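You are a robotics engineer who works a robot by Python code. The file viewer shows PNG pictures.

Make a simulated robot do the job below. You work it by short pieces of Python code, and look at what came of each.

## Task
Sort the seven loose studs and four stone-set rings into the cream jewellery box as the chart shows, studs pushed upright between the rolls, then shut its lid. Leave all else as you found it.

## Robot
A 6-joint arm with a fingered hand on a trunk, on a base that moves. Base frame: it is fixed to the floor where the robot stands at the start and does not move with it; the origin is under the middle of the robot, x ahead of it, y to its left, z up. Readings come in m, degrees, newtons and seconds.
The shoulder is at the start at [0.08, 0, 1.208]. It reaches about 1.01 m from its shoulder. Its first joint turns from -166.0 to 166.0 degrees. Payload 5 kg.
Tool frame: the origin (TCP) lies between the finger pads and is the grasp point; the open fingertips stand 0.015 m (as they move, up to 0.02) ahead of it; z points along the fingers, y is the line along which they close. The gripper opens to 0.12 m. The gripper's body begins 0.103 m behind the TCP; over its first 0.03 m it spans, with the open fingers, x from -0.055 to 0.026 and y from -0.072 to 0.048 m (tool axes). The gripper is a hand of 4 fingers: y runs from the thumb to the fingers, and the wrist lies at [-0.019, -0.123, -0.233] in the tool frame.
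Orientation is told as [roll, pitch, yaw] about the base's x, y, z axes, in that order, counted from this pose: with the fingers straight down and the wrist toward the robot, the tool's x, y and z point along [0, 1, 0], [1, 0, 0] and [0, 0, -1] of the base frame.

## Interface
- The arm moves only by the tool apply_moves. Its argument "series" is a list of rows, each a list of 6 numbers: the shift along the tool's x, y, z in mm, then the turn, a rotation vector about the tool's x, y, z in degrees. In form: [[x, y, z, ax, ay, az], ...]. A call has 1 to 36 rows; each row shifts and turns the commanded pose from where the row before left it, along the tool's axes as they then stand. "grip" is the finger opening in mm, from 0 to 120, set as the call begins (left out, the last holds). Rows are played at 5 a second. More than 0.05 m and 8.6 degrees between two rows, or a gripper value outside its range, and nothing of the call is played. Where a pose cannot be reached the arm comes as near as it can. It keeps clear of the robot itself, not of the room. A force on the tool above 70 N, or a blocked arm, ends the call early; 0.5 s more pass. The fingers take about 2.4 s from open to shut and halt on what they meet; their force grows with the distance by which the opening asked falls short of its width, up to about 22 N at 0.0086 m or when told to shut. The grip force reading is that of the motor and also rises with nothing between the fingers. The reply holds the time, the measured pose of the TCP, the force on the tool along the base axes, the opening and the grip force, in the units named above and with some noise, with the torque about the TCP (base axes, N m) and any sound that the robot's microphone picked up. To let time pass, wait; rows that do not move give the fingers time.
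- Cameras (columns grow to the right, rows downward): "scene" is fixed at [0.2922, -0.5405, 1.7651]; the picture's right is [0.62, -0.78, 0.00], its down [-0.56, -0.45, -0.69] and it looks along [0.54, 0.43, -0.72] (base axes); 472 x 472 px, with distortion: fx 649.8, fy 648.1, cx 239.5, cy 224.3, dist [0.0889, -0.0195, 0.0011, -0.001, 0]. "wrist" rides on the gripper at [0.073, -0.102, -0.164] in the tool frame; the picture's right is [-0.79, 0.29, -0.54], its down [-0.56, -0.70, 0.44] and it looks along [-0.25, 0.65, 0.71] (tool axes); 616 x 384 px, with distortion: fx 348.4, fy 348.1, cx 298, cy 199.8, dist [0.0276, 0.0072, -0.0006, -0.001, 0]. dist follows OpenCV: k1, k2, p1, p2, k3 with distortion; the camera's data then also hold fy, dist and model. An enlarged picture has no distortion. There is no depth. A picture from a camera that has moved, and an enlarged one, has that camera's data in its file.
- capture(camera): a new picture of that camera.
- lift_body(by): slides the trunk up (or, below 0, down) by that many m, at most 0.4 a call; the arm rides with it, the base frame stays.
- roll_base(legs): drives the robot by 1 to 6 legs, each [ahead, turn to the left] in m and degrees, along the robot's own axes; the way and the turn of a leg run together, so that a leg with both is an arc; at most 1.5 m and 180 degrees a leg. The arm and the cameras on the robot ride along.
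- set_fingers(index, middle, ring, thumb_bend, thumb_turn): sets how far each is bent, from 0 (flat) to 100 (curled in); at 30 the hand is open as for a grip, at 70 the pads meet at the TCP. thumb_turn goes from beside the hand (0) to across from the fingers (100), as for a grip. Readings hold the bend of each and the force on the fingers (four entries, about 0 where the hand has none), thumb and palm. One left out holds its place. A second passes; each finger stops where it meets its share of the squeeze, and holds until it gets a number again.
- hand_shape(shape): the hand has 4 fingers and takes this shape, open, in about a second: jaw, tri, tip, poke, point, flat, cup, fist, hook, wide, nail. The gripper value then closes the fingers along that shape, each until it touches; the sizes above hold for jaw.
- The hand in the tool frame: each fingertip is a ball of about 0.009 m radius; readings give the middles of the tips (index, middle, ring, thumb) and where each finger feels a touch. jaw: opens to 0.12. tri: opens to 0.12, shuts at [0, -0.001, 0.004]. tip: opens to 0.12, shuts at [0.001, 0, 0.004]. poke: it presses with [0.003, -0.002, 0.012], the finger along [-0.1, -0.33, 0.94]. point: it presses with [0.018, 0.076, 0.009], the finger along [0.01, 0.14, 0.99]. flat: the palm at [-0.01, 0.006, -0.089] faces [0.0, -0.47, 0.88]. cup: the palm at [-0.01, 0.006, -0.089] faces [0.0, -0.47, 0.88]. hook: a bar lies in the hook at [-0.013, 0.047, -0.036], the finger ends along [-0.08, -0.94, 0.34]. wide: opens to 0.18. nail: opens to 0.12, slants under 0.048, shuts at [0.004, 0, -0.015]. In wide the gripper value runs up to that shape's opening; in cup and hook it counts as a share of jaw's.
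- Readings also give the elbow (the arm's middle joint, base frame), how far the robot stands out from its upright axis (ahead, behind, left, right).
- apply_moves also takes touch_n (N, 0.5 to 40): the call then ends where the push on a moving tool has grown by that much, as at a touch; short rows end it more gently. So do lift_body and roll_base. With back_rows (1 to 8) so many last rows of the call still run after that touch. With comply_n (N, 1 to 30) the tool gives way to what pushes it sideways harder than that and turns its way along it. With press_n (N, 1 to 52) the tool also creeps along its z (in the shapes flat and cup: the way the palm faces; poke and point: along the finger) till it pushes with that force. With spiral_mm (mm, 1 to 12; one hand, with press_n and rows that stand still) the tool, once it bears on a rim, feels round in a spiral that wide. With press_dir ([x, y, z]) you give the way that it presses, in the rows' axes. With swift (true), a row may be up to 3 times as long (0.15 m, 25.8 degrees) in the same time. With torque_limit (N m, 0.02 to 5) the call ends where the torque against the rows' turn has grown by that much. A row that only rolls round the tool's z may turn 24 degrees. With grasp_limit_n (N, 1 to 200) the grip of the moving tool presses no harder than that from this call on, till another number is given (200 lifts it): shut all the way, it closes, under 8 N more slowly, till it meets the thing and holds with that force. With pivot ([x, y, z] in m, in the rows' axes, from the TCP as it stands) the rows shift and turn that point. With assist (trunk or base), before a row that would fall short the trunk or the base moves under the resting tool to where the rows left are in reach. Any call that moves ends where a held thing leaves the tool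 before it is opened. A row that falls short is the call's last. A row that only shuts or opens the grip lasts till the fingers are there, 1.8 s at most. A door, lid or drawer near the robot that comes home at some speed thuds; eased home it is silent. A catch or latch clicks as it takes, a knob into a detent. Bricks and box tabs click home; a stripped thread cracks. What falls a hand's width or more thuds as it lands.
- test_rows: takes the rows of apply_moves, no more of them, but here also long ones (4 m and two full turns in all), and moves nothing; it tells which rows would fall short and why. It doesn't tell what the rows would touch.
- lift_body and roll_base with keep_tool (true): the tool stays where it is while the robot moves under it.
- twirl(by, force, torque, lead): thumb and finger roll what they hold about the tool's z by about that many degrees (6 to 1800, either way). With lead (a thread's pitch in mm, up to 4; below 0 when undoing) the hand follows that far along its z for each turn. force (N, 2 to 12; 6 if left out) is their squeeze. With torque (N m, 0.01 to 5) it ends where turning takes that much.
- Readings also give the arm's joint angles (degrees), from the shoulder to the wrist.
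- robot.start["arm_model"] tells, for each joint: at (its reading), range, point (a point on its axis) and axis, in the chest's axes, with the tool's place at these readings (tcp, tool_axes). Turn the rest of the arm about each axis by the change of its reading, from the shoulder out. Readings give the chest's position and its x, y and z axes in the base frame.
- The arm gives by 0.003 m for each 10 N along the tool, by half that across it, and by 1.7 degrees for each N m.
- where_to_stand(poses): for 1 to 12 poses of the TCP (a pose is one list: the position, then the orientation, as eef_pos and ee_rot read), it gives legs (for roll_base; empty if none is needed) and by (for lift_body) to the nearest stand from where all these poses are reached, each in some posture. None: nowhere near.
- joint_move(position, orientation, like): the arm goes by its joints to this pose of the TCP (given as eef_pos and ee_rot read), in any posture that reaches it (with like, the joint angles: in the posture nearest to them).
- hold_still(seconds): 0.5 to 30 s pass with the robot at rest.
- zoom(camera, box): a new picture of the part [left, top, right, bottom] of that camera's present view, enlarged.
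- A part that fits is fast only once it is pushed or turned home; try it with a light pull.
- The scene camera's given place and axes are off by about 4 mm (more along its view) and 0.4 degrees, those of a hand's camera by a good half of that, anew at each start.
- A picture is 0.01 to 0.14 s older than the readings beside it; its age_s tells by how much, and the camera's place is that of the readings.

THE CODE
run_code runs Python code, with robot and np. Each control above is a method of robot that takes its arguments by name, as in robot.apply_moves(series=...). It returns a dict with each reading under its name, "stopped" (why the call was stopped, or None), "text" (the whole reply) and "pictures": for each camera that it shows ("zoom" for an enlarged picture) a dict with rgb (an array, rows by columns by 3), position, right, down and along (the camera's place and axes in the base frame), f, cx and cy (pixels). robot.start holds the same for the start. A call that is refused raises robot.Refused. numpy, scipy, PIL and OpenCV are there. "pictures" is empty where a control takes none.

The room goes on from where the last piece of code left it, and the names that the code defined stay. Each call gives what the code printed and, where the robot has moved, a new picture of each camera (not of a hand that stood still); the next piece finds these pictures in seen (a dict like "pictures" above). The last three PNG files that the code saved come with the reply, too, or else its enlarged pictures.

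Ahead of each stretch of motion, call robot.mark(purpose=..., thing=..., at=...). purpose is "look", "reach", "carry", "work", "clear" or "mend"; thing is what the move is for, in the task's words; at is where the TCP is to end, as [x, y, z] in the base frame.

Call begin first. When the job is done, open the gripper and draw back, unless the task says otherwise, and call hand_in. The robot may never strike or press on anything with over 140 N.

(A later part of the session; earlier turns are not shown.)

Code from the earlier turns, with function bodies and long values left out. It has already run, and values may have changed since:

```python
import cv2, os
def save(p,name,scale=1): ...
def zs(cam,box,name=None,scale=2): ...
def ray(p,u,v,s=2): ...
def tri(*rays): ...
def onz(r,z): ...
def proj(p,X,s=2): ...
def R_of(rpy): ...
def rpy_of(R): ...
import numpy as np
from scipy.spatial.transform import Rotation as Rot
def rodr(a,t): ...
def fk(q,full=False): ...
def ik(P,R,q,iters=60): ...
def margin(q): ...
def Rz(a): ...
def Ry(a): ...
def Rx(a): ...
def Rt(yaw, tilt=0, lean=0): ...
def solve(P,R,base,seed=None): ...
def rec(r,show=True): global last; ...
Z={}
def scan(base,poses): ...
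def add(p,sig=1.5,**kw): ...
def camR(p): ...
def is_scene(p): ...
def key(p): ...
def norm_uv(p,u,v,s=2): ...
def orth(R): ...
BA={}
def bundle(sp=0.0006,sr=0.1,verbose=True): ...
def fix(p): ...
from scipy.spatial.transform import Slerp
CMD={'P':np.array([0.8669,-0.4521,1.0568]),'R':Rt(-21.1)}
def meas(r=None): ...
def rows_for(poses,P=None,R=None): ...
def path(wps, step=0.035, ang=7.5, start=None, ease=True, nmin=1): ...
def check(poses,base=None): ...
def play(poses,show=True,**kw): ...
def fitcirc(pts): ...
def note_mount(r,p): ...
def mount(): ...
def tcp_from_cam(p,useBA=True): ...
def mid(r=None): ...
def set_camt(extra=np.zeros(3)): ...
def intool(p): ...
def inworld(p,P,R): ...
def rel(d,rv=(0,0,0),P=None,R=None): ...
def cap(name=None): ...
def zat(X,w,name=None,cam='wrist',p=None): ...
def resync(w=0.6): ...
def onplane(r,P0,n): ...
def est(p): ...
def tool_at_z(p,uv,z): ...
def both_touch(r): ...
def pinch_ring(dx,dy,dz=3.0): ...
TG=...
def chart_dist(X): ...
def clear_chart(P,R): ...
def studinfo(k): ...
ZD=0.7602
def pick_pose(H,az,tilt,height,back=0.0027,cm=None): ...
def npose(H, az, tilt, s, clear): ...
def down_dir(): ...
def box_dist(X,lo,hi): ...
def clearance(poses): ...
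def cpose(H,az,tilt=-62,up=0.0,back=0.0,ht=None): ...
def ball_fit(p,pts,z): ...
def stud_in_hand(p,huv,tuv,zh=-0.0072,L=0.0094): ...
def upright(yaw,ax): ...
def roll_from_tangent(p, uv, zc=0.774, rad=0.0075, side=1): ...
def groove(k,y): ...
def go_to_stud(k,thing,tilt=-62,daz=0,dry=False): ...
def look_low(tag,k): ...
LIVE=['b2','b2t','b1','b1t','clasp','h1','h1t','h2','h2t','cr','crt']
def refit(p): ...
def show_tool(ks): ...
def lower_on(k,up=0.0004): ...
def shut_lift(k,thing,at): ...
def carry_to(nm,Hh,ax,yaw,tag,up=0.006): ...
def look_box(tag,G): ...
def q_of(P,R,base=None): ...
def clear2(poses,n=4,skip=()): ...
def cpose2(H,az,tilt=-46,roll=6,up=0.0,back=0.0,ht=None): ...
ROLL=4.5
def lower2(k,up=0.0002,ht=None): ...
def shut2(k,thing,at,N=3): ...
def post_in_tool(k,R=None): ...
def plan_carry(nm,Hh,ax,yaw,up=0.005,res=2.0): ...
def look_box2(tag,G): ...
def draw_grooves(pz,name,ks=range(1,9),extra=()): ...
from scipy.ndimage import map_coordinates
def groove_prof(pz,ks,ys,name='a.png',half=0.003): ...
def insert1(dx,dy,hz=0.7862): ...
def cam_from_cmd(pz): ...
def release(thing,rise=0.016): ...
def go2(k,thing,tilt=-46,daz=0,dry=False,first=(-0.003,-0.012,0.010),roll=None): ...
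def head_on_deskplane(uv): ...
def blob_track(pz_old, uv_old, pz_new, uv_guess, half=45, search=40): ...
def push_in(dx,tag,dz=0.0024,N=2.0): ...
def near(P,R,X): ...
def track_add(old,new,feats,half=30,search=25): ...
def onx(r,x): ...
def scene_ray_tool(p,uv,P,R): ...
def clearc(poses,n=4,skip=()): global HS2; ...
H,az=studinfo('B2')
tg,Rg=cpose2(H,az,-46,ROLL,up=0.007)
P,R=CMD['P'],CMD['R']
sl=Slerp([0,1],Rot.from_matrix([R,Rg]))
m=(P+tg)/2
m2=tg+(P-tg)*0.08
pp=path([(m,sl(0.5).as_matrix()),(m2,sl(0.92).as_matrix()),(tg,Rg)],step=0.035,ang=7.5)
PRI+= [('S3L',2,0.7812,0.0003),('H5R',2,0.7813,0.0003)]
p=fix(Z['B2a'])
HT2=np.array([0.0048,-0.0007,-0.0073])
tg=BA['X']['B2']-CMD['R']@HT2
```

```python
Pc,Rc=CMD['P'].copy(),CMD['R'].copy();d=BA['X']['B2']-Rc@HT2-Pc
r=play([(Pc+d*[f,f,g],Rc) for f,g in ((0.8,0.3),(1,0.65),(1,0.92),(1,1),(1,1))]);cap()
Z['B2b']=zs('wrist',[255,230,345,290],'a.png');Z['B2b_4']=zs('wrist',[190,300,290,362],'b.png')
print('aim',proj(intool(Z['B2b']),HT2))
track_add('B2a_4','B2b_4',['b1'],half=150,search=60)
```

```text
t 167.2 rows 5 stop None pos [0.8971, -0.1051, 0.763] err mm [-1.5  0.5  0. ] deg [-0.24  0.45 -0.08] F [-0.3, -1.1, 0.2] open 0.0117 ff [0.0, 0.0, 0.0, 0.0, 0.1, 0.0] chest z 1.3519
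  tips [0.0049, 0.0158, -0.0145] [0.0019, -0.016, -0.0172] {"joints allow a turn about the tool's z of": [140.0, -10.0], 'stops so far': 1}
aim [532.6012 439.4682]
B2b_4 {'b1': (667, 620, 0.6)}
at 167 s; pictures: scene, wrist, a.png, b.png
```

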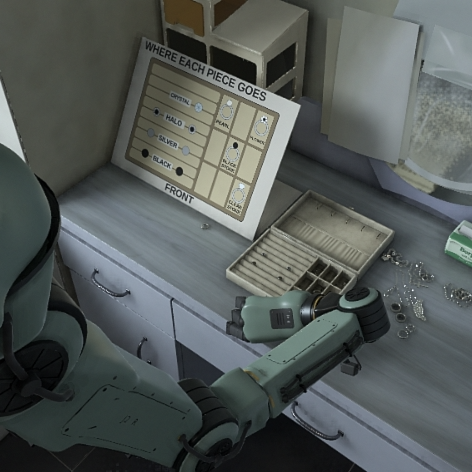

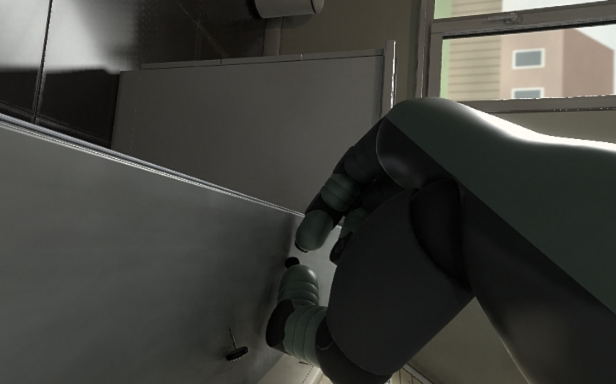

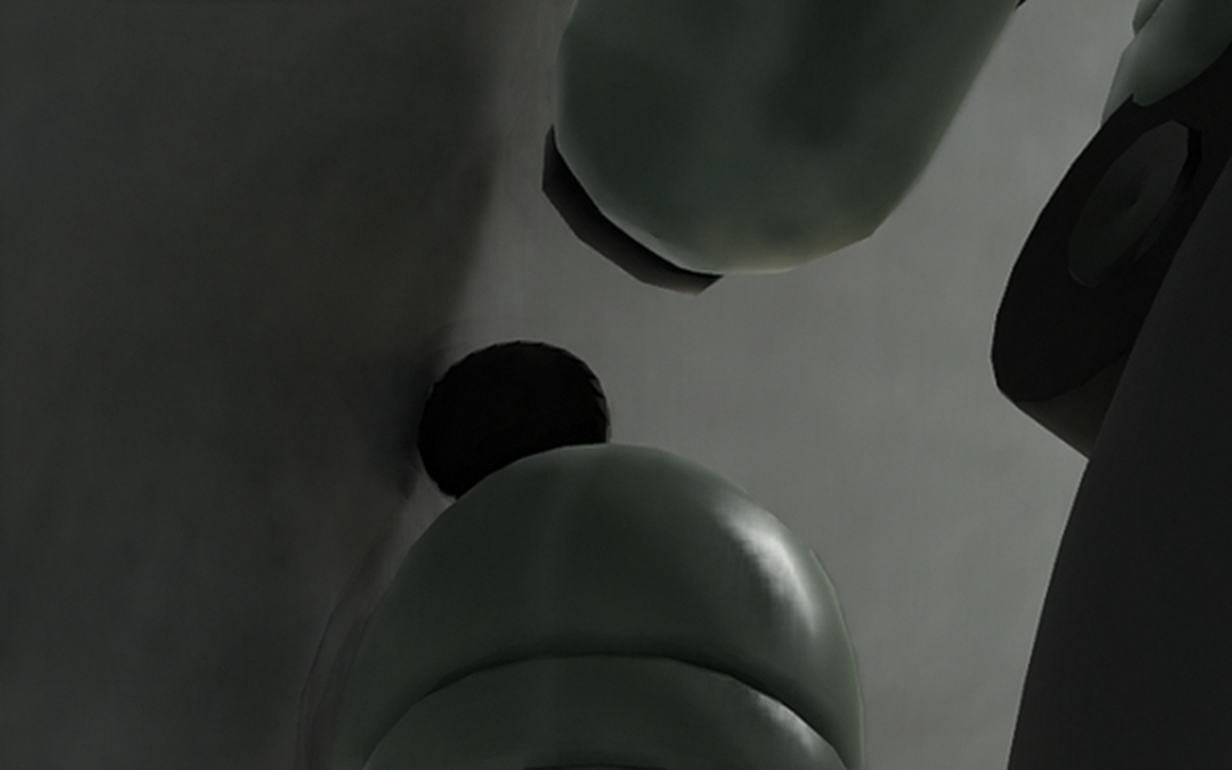

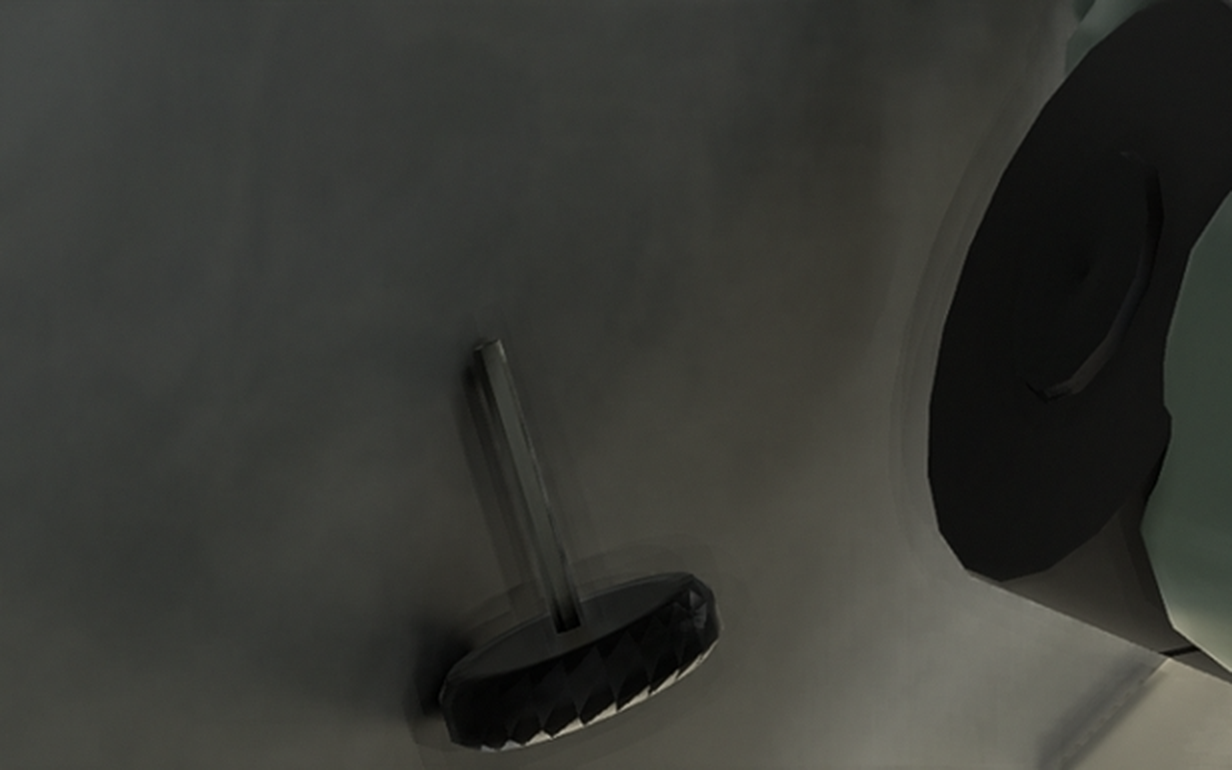

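```python
add(Z['B2b'],sig=3,B2=(513,426));add(Z['B2b_4'],sig=4,b1=(580,661),b1t=(489,344))
refit(Z['B2b']);show_tool(['B2'])
print('nail corner height',(CMD['P']+CMD['R']@[0.009,-0.010,-0.0065])[2]-ZD)
tg=BA['X']['B2']-CMD['R']@HT2;print('move',(tg-CMD['P'])*1e3)
```

```text
['rms 0.5137269442704775']
pose [ 0.8993 -0.1039  0.7633] [-46.   -4.4 142.6] noise [ 0.52 -0.46  0.19  0.05  0.03 -0.02]
B2 [ 0.8942 -0.1129  0.7645] [ 0.0063 -0.0013 -0.0083]
index ball height 0.011059545293519601
nail corner height 0.00039186253674095006
move [-0.6115 -1.7029 -0.413 ]
at 167 s; pictures: none, as the robot has not moved
```

```python
P,R=CMD['P'].copy(),CMD['R'].copy();d=np.array([-0.0006,-0.0014,-0.0004])
r=play([(P+d*0.7,R),(P+d,R),(P+d,R)]);cap()
Z['B2b2']=zs('wrist',[255,230,345,290],'a.png');Z['B2b2_4']=zs('wrist',[190,300,290,362])
track_add('B2b_4','B2b2_4',['b1'],half=90,search=40);track_add('B2b_4','B2b2_4',['b1t'],half=50,search=40)
print(blob_track(Z['B2b'],(513,390),Z['B2b2'],(525,400),half=50,search=40))
```

```text
t 167.9 rows 3 stop None pos [0.8969, -0.1065, 0.7626] err mm [-1.8 -1.2 -0.3] deg [ 0.08 -0.14 -0.06] F [0.1, 0.4, 1.2] open 0.0118 ff [0.1, 0.0, 0.0, 0.0, 0.7, 0.1] chest z 1.3519
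  tips [0.0049, 0.0158, -0.0145] [0.0019, -0.016, -0.0172] {'touch': [None, None, None, [0.0093, -0.0096, -0.0071]], "joints allow a turn about the tool's z of": [140.0, -10.0], 'stops so far': 1}
B2b2_4 {'b1': (630, 672, 0.99)}
B2b2_4 {'b1t': (539, 358, 0.95)}
((np.int64(542), np.int64(405)), 0.82)
at 168 s; pictures: scene, wrist, a.png
```

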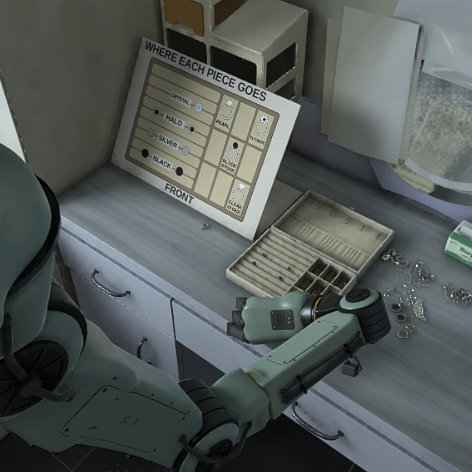

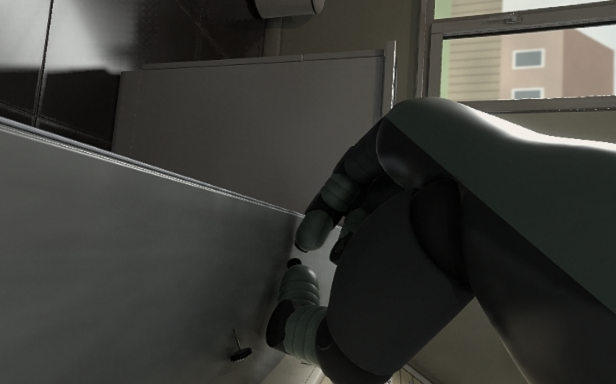

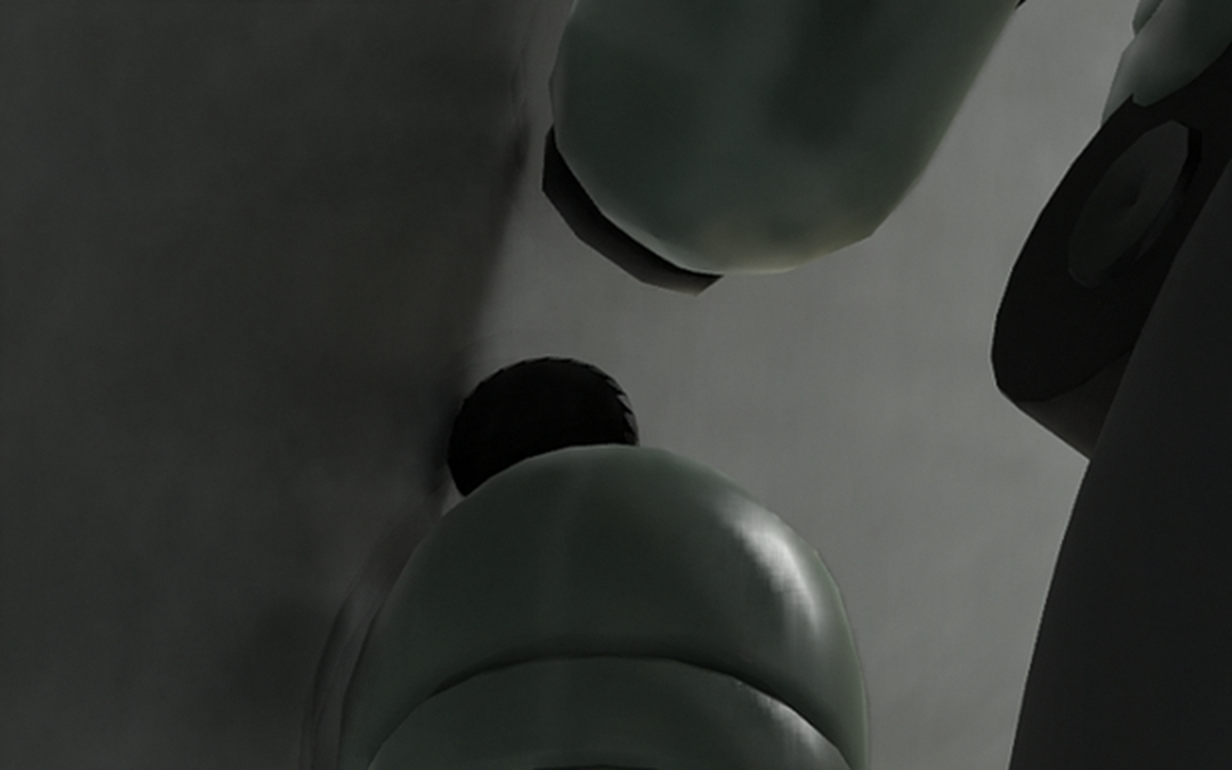

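```python
add(Z['B2b2'],sig=3,B2=(542,442))
refit(Z['B2b2']);show_tool(['B2'])
h=CMD['R'].T@(BA['X']['B2']-CMD['P']);ax=post_in_tool('B2');print(ax)
if -0.0082<h[2]<-0.0060 and abs(h[1]+0.0006)<0.0008:
    a=(CMD['P'].copy(),CMD['R'].copy())
    r=play([a]*6,grip=0,grasp_limit_n=3);cap()
    Z['B2c']=zs('wrist',[255,230,345,290],'a.png')
```

```text
['rms 0.5154761869924819']
pose [ 0.8986 -0.1061  0.7625] [-46.   -4.3 142.6] noise [ 0.36  0.45  0.06 -0.    0.01 -0.04]
B2 [ 0.8942 -0.1129  0.7644] [ 0.0042 -0.0005 -0.0072]
index ball height 0.010289971280554533
[-0.6882  0.0248  0.7251]
t 169.5 rows 6 stop None pos [0.8942, -0.1073, 0.764] err mm [-4.4 -1.2  1.5] deg [ 0.03 -0.07  0.04] F [-0.6, 0.5, 3.1] open 0.0012 ff [5.4, 0.1, 0.0, 0.1, 2.8, 0.0] chest z 1.3517
  tips [0.0045, 0.0103, -0.0137] [0.003, -0.011, -0.0159] {'mean force': [-0.63, 0.32, 2.37], 'touch': [[0.0071, 0.0038, -0.0054], None, None, [0.0049, -0.0052, -0.0077]], "joints allow a turn about the tool's z of": [140.0, -10.0], 'stops so far': 1}
at 170 s; pictures: scene, wrist, a.png
```

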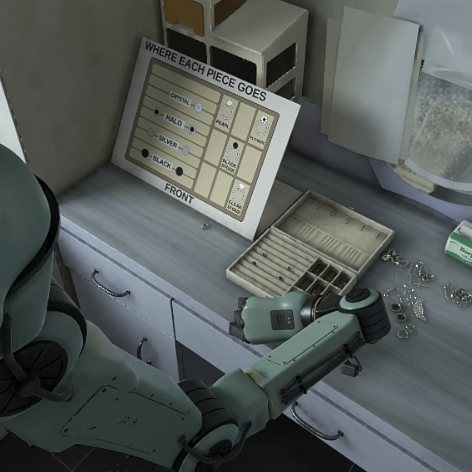

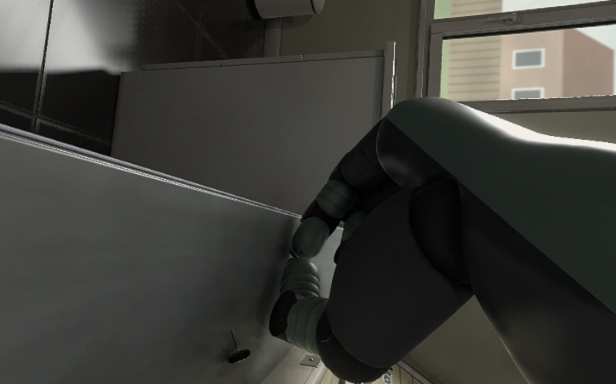

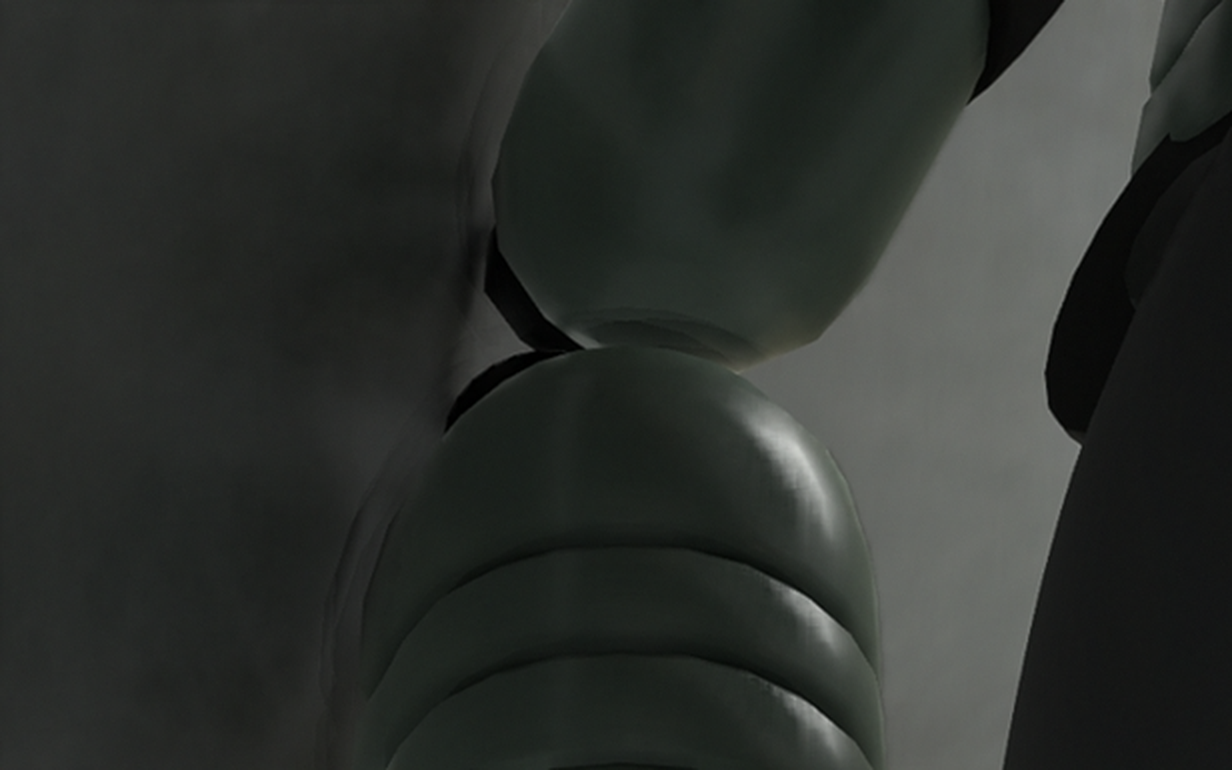

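```python
Hh=np.array([0.0043,-0.0005,-0.0072])
Hn=np.array([0.903,-0.102,0.7645]);azn=-18
tg,Rg=cpose2(Hn,azn,-26,ROLL,up=0.0015,ht=Hh)
print('post dir there',Rg@ax, 'dip',np.degrees(np.arcsin(-(Rg@ax)[2])))
P,R=CMD['P'].copy(),CMD['R'].copy();sl=Slerp([0,1],Rot.from_matrix([R,Rg]))
h0=P+R@Hh;h1_=tg+Rg@Hh
def at_head(h,Rm): return (h-Rm@Hh,Rm)
pp=path([at_head(h0+[0.0003,0.0003,0.004],sl(0.02).as_matrix()),at_head((h0+h1_)/2+[0,0,0.009],sl(0.5).as_matrix()),at_head(h1_+[0,0,0.004],sl(0.95).as_matrix()),(tg,Rg)],step=0.004,ang=7.4)
print(len(pp),check(pp),clearc(pp[1:],5))
print('regrip',q_of(*cpose2(Hn,azn,-46,ROLL)),clear2([cpose2(Hn,azn,-46,ROLL)],7))
robot.mark(purpose='mend',thing='black stud',at=[round(float(v),4) for v in tg])
r=play(pp);cap()
Z['B2r']=zs('wrist',[255,230,345,290],'a.png')
Z['B2r_s']=zat(Hn,50,'c.png',cam='scene')
p=fix(robot.capture(camera='wrist')['pictures']['wrist']);print({f:np.round(proj(p,BA['X'][f],1)) for f in ['b1','clasp','FLtop_in','S3L','S3R','H5L','H5R','divfront','chartcorner']})
```

```text
post dir there [ 0.8982 -0.268  -0.3483] dip 20.38365240107752
12 ('margin 7, max step 10', array([-21.,  -2., 103.,  33., -66., -82.])) [('ib/desk', 3.2), ('tb/desk', 5.4), ('ib-idip/desk', 6.3), ('tb-tip/desk', 6.5), ('tip/desk', 8.8)]
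regrip ([-26.0, -10.0, 104.0, 31.0, -41.0, -94.0], 43) [('tb/desk', 1.3), ('ib/desk', 1.9), ('tb-tip/desk', 2.3), ('ib-idip/desk', 4.0), ('tip/desk', 4.5), ('idip/desk', 8.2), ('tip-tmcp/desk', 11.8)]
t 172.4 rows 12 stop None pos [0.9065, -0.1045, 0.7622] err mm [-3.4 -0.9  0.7] deg [ 0.1  -0.1  -0.12] F [-1.1, 0.7, -0.4] open 0.0008 ff [2.4, 0.0, 0.1, 0.1, 2.3, 0.0] chest z 1.3517
  tips [0.0047, 0.0088, -0.014] [0.003, -0.011, -0.0159] {'touch': [[0.0051, 0.0031, -0.0061], None, None, [0.0054, -0.0043, -0.0065]], "joints allow a turn about the tool's z of": [50.0, -110.0], 'stops so far': 1}
{'b1': array([303., 420.]), 'clasp': array([341., 287.]), 'FLtop_in': array([353., 157.]), 'S3L': array([372., 212.]), 'S3R': array([376., 287.]), 'H5L': array([384., 226.]), 'H5R': array([389., 295.]), 'divfront': array([355., 320.]), 'chartcorner': array([373., 197.])}
at 172 s; pictures: scene, wrist, a.png, c.png
```

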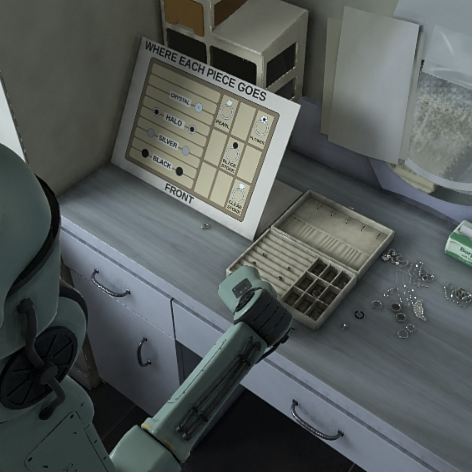

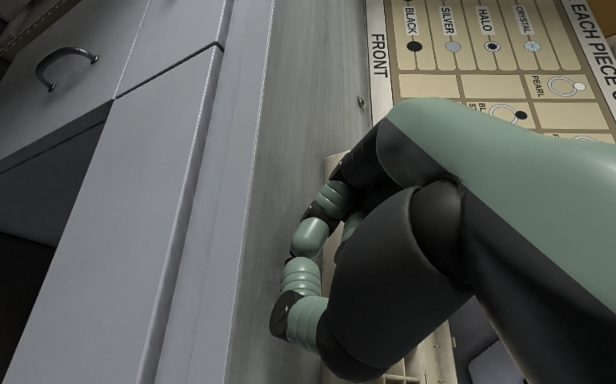

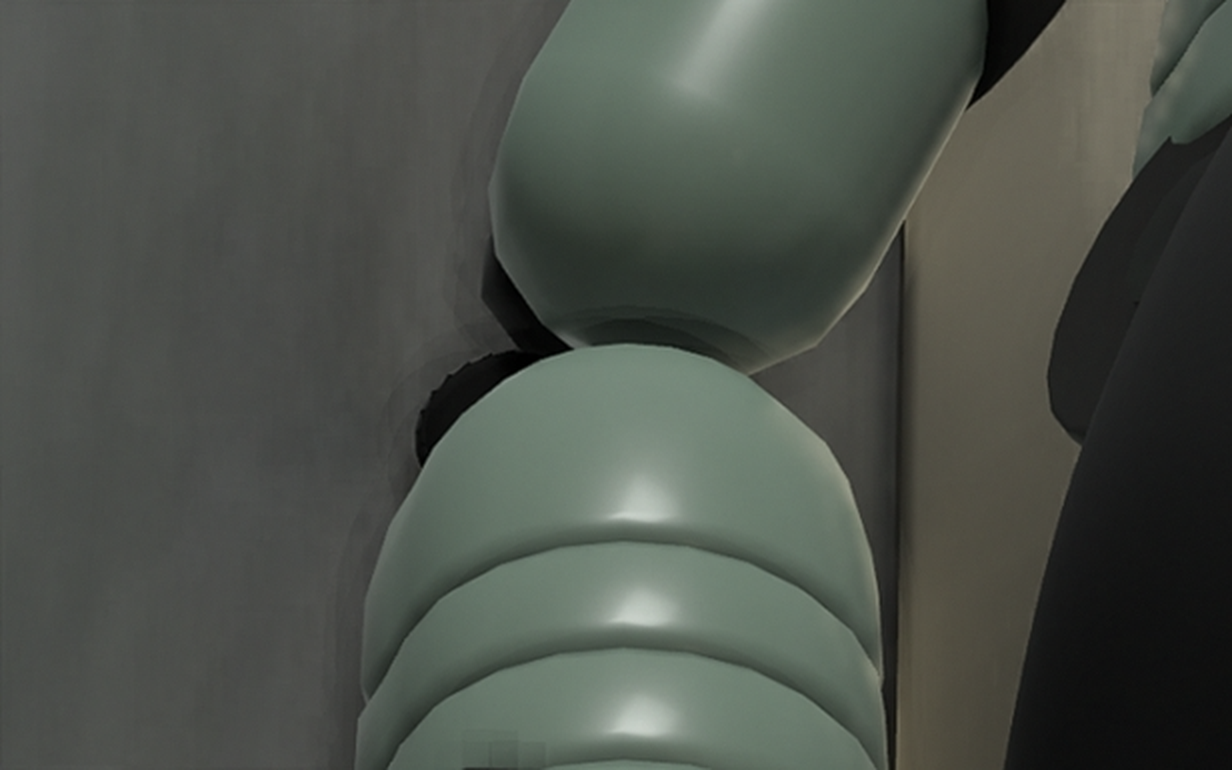

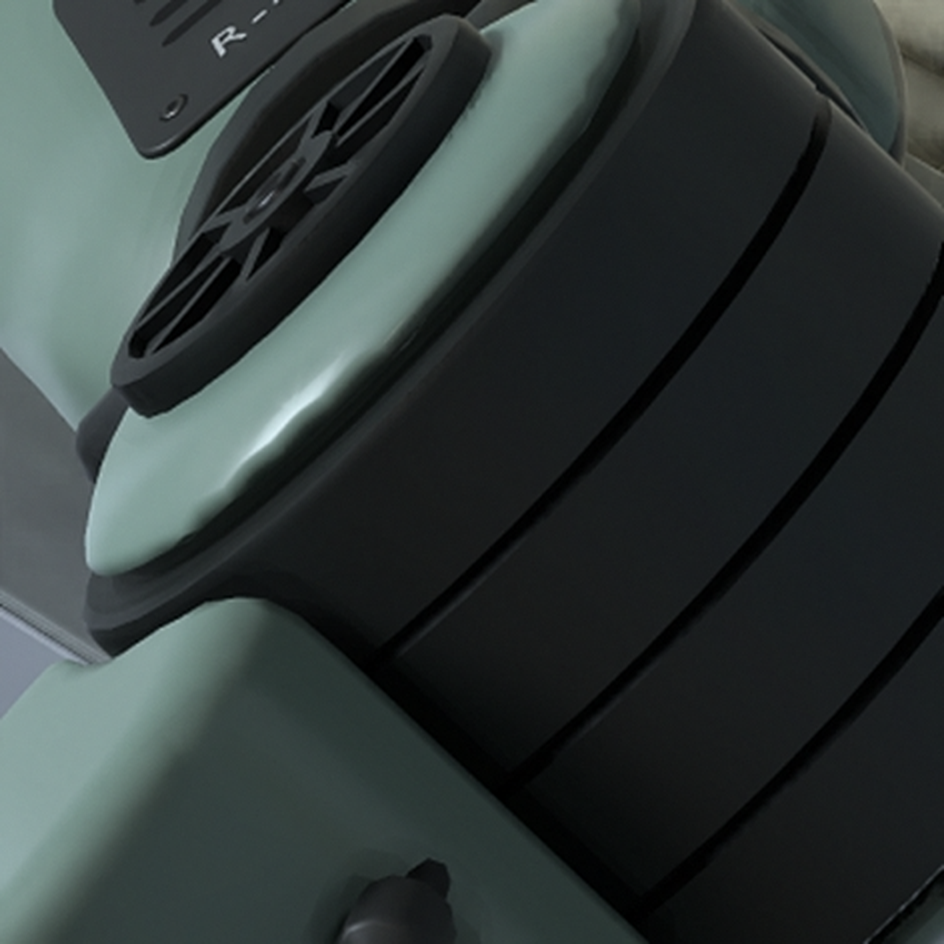

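```python
Pc,Rc=tcp_from_cam(Z['B2r']);Hh2=onz(ray(intool(Z['B2r']),511,437),-0.007)
print(Pc,CMD['P'],Hh2,'head z',(Pc+Rc@Hh2)[2],(CMD['P']+CMD['R']@Hh2)[2],(meas()[0]+CMD['R']@Hh2)[2])
resync(0.6)
P,R=CMD['P'].copy(),CMD['R'].copy();dz=0.7644-(P+R@Hh2)[2];print(dz)
r=play([(P+[0,0,dz*0.7],R),(P+[0,0,dz-0.0002],R),(P+[0,0,dz-0.0002],R)])
Z['B2r2']=zs('wrist',[255,230,345,290],'a.png')
P=CMD['P'].copy()
r=play([(P,R)]*4,grip=12);cap()
Z['B2r3']=zs('wrist',[255,230,345,290],'b.png')
```

```text
[ 0.9058 -0.1049  0.7651] [ 0.9099 -0.1036  0.7615] [ 0.0056 -0.0011 -0.007 ] head z 0.7688520860939554 0.7652129243481176 0.7659582359270957
-0.0021247632108331027
t 173.1 rows 3 stop None pos [0.9068, -0.1042, 0.7605] err mm [-0.8  0.   0.1] deg [ 0.03 -0.09  0.06] F [0.9, 0.2, 2.0] open 0.0016 ff [4.1, 0.0, 0.1, 0.0, 3.6, 0.0] chest z 1.3518
  tips [0.0051, 0.01, -0.0144] [0.0032, -0.0107, -0.0174] {'touch': [[0.0029, 0.0032, -0.007], None, None, [0.0043, -0.0052, -0.0068]], "joints allow a turn about the tool's z of": [50.0, -120.0], 'stops so far': 1}
t 174.9 rows 4 stop None pos [0.9074, -0.103, 0.7587] err mm [-0.2  1.2 -1.7] deg [-0.13  0.07  0.17] F [-0.1, 0.1, 0.4] open 0.0122 ff [0.0, 0.0, 0.1, 0.0, 0.0, 0.0] chest z 1.3517
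  tips [0.0039, 0.0157, -0.0152] [0.0016, -0.0159, -0.0167] {'mean force': [0.03, 0.08, 0.73], "joints allow a turn about the tool's z of": [50.0, -120.0], 'stops so far': 1}
at 175 s; pictures: scene, wrist, a.png, b.png
```

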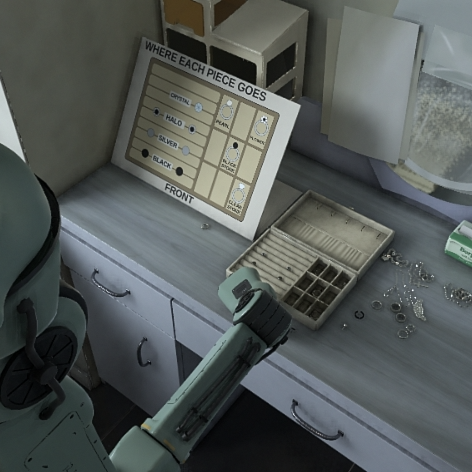

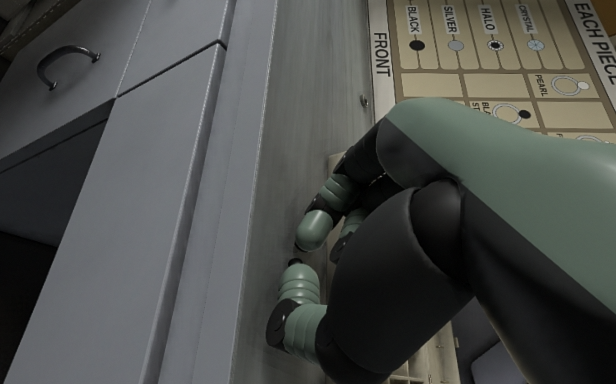

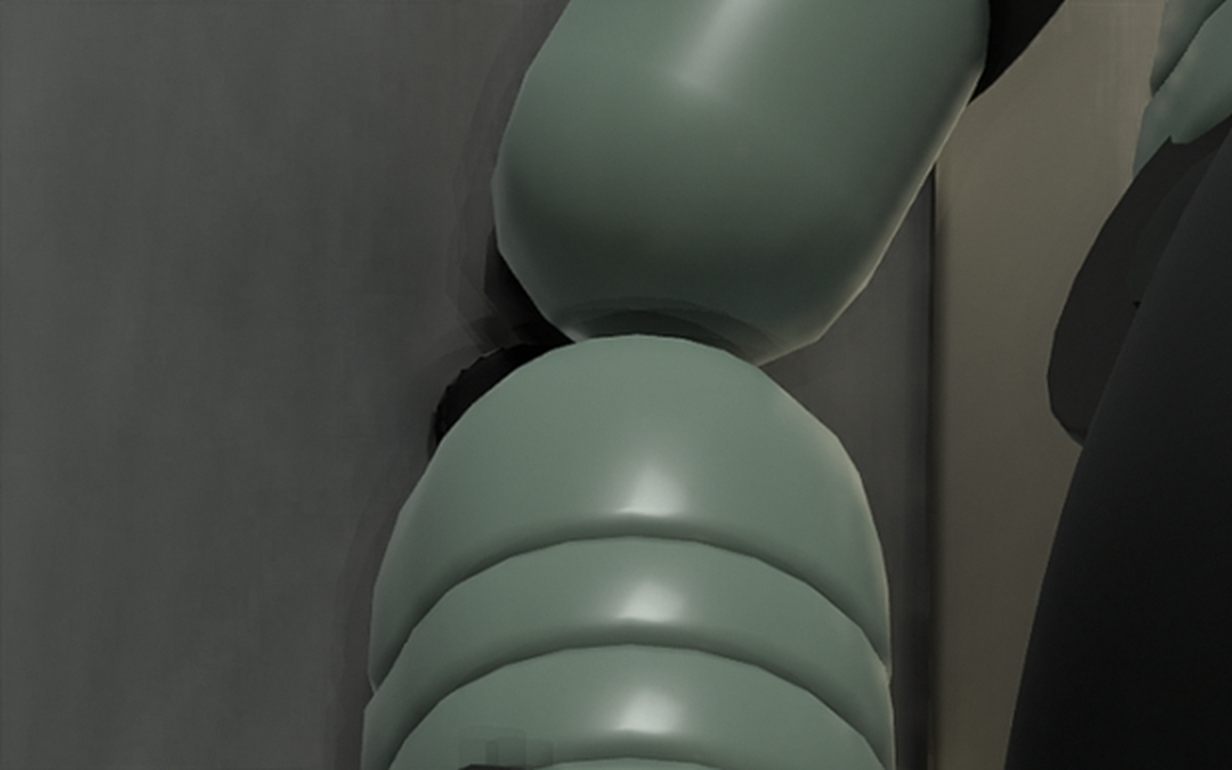

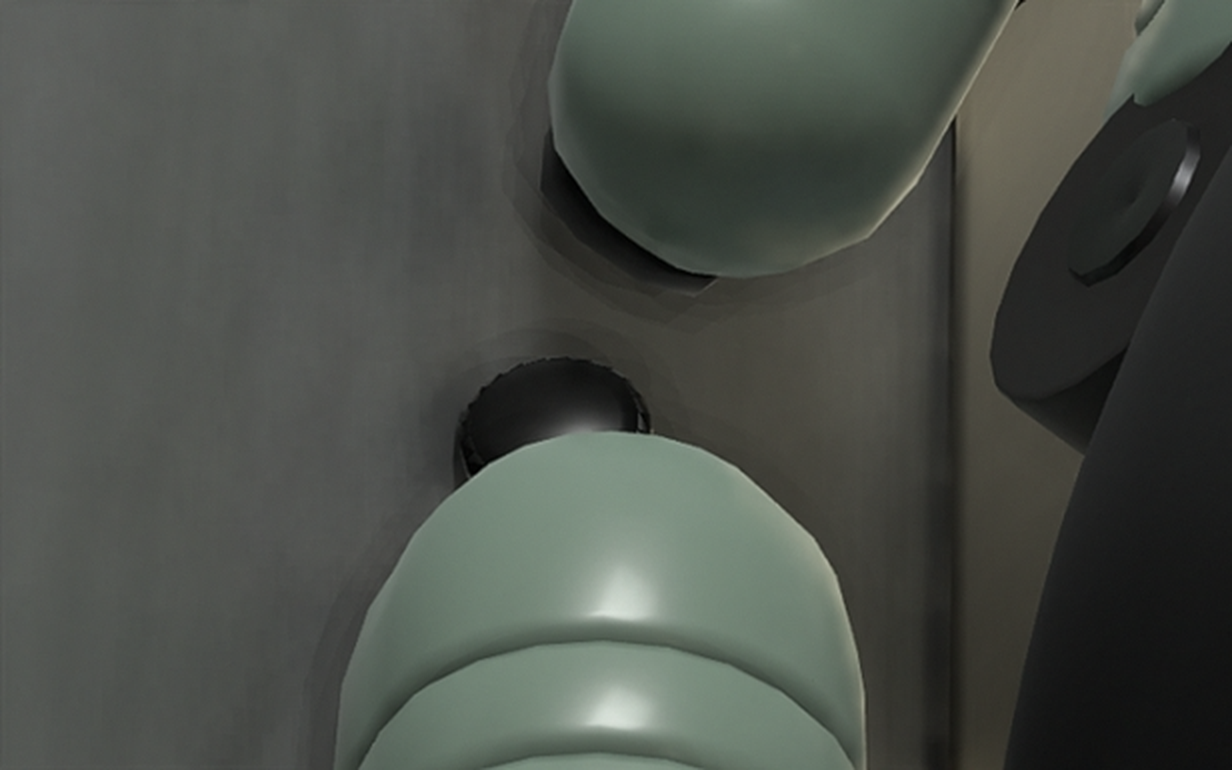

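```python
resync(0.6)
q=cam_from_cmd(Z['B2r3']);K=onz(ray(q,556,444),0.7645);print(K,CMD['R'].T@(K-CMD['P']),CMD['P'])
hK=onz(ray(intool(Z['B2r3']),556,444),-0.0078);K=CMD['P']+CMD['R']@hK;print(hK,K)
P,R=CMD['P'].copy(),CMD['R'].copy()
_,Rg=cpose2(K,azn,-46,ROLL);sl=Slerp([0,1],Rot.from_matrix([R,Rg]))
hs=[(0.15,hK+[0.0008,0,0.0016]),(0.45,np.array([0.006,0,-0.0048])),(0.78,np.array([0.0078,0.0005,-0.004])),(1,np.array([0.0086,0.0008,-0.004]))]
pp=[(K-sl(f).as_matrix()@h,sl(f).as_matrix()) for f,h in hs]
print(check(pp),clear2(pp,3))
robot.mark(purpose='reach',thing='black stud',at=[round(float(v),4) for v in K-Rg@HT2])
r=play(pp);cap()
Z['K1a']=zs('wrist',[255,230,345,290],'a.png')
Z['K1a_1']=zs('wrist',[280,30,480,160],'b.png')
print(tcp_from_cam(Z['K1a'])[0],CMD['P'])
```

```text
[ 0.9014 -0.1022  0.7645] [ 0.0036 -0.0002 -0.0072] [ 0.9076 -0.1038  0.7596]
[ 0.0038 -0.0006 -0.0078] [ 0.9008 -0.1024  0.7649]
('margin 41, max step 8', array([-26., -11., 106.,  31., -42., -93.])) [('tb/desk', 3.9), ('ib/desk', 4.4), ('tb-tip/desk', 5.3)]
t 176.1 rows 4 stop None pos [0.9084, -0.1059, 0.7691] err mm [-0.4  0.5  0.8] deg [-0.15  0.09  0.09] F [-0.2, 1.0, -0.4] open 0.0122 ff [0.0, 0.0, 0.0, 0.0, 0.0, 0.0] chest z 1.3517
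  tips [0.0039, 0.0157, -0.0152] [0.0016, -0.0159, -0.0167] {"joints allow a turn about the tool's z of": [30.0, -130.0], 'stops so far': 1}
[ 0.9083 -0.1046  0.7677] [ 0.9088 -0.1064  0.7683]
at 176 s; pictures: scene, wrist, a.png, b.png
```

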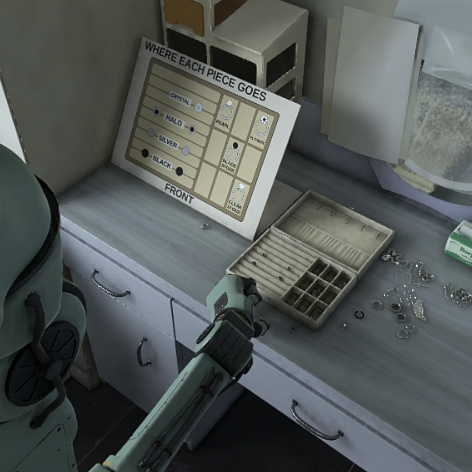

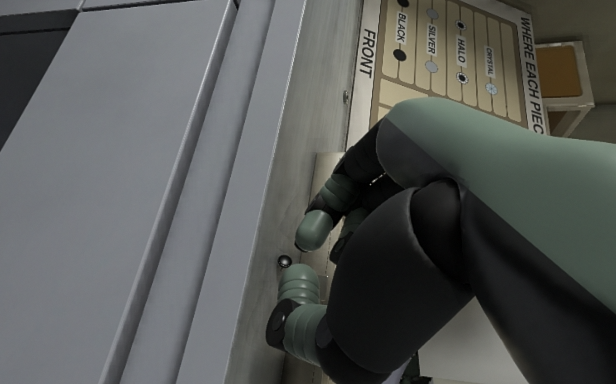

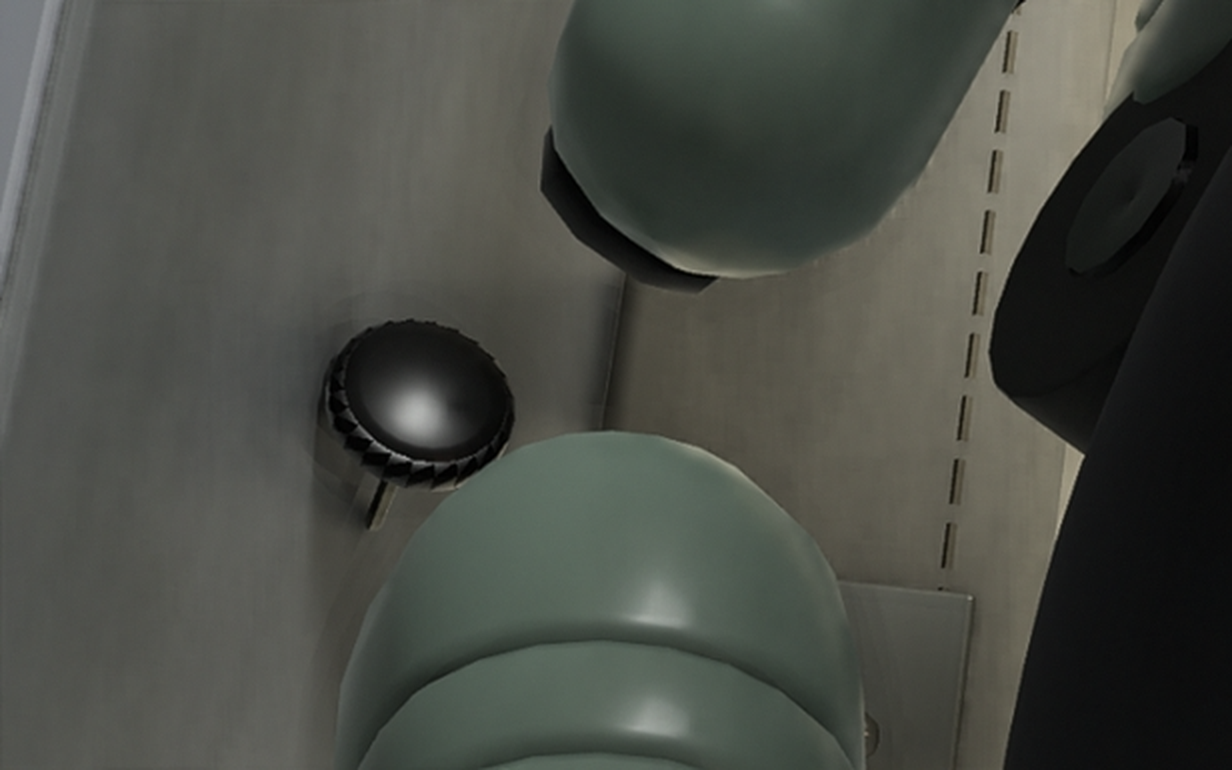

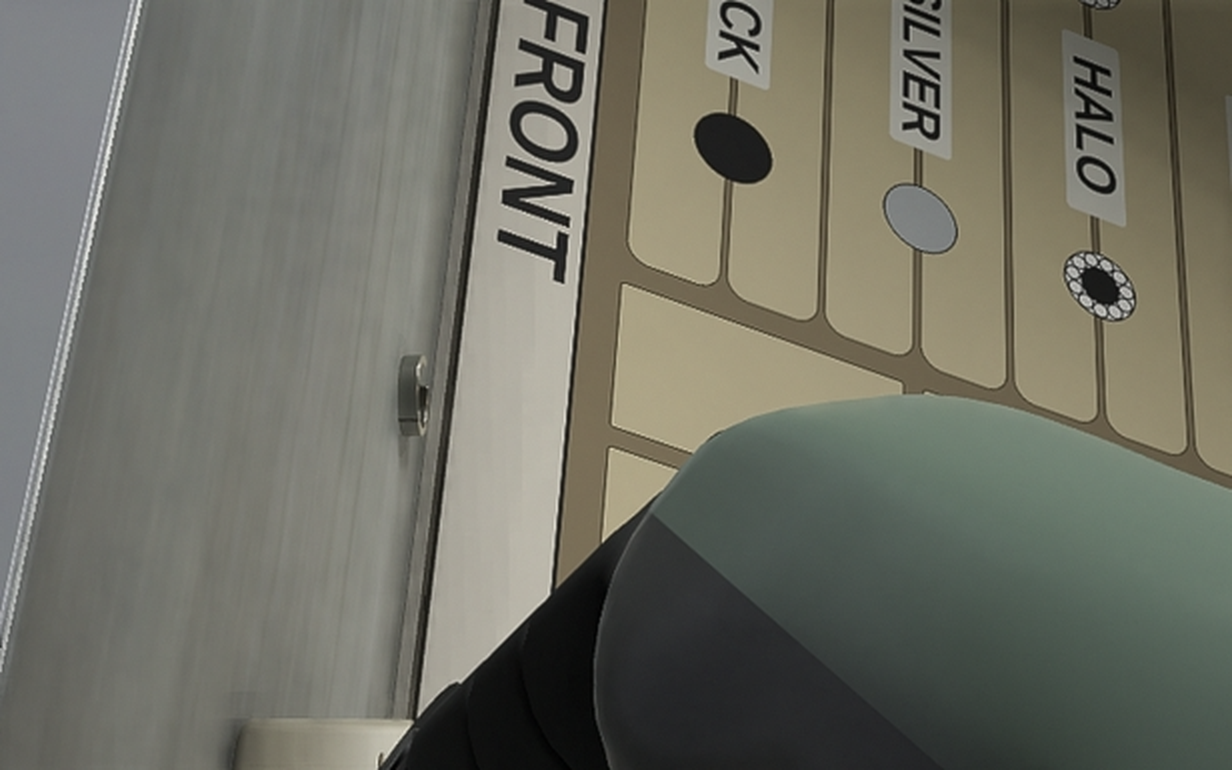

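```python
def ell_fit(pz,c,r0=95,lo=0,hi=360,dark=True,skip=None):
    # edge points of a head round c, by the strongest radial step
    g=cv2.resize(np.ascontiguousarray(pz['rgb']),None,fx=2,fy=2,interpolation=cv2.INTER_CUBIC).astype(float).mean(2);pts=[]
    rs=np.arange(r0-25,r0+15,0.5)
    for a in np.radians(np.arange(lo,hi,6)):
        v=map_coordinates(g,[c[1]+rs*np.sin(a),c[0]+rs*np.cos(a)],order=1);d=np.gradient(v)
        i=np.argmax(d) if dark else np.argmax(np.abs(d));pts.append((c[0]+rs[i]*np.cos(a),c[1]+rs[i]*np.sin(a)))
    return np.array(pts)
def tool_stud(pz,huv,tuv,depth=None,zh=0.7645):
    q=cam_from_cmd(pz);Hw=onz(ray(q,*huv),zh)
    if depth is not None:
        o,d=ray(q,*huv);Hw=o+d*depth/(d@q['along'])
    o,d=ray(q,*tuv);t0=(Hw-o)@d;perp=np.linalg.norm(o+d*t0-Hw);T=o+d*(t0+np.sqrt(max(0.0095**2-perp**2,0)))
    v=T-Hw;return Hw,T,np.degrees(np.arctan2(v[1],v[0])),np.degrees(np.arcsin(-v[2]/np.linalg.norm(v))),(Hw-q['position'])@q['along']
resync(0.6)
print(CMD['P'],rpy_of(CMD['R']))
o=tool_stud(Z['K1a'],(418,404),(374,524));print(o,CMD['R'].T@(o[0]-CMD['P']),'width',0.0084/o[4]*Z['K1a']['f']*2)
print('prior K',K,proj(cam_from_cmd(Z['K1a']),K))
for k,c in (('B2a',(390,355)),('K1a',(418,404))):
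    pts=ell_fit(Z[k],c,90,190,420).astype(np.float32);print(k,cv2.fitEllipse(pts))
```

```text
[ 0.9085 -0.1057  0.7684] [-45.8835  -4.0856  70.3485]
(array([ 0.9004, -0.1026,  0.7645]), array([ 0.9084, -0.1063,  0.7609]), np.float64(-24.967978692772203), np.float64(22.257692479592148), np.float64(0.19642411774128257)) [ 0.0088 -0.     -0.0036] width 191.42292928368627
prior K [ 0.9008 -0.1024  0.7649] [429.9706 404.3113]
B2a ((390.666015625, 352.4446105957031), (161.1600341796875, 188.3228759765625), 71.27626037597656)
K1a ((421.07342529296875, 400.7879943847656), (156.88827514648438, 190.3044891357422), 112.5076904296875)
at 176 s; pictures: none, as the robot has not moved
```

```python
K=np.array([0.9001,-0.1028,0.7645]);azK=-25.0
tg,Rg=cpose2(K,azK,-46,ROLL,up=-0.0001,ht=HT2)
P,R=CMD['P'].copy(),CMD['R'].copy();sl=Slerp([0,1],Rot.from_matrix([R,Rg]));h0=R.T@(K-P);h1_=Rg.T@(K-tg)
pp=[(K-sl(f).as_matrix()@(h0+(h1_-h0)*g),sl(f).as_matrix()) for f,g in ((0.5,0.3),(0.9,0.65),(1,0.92),(1,1),(1,1))]
r=play(pp);cap()
Z['K1b']=zs('wrist',[255,230,345,290],'a.png')
print(tcp_from_cam(Z['K1b'])[0],CMD['P'])
```

```text
t 177.1 rows 5 stop None pos [0.9068, -0.1055, 0.7627] err mm [-1.3  0.4 -0.1] deg [0.27 0.02 0.4 ] F [-0.3, -0.2, 1.0] open 0.0123 ff [0.0, 0.0, 0.0, 0.1, 0.6, 0.1] chest z 1.3517
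  tips [0.0039, 0.0157, -0.0152] [0.0016, -0.0159, -0.0167] {'touch': [None, None, None, [0.0093, -0.0106, -0.0071]], "joints allow a turn about the tool's z of": [20.0, -140.0], 'stops so far': 1}
[ 0.9077 -0.1053  0.7629] [ 0.9081 -0.1059  0.7628]
at 177 s; pictures: scene, wrist, a.png
```

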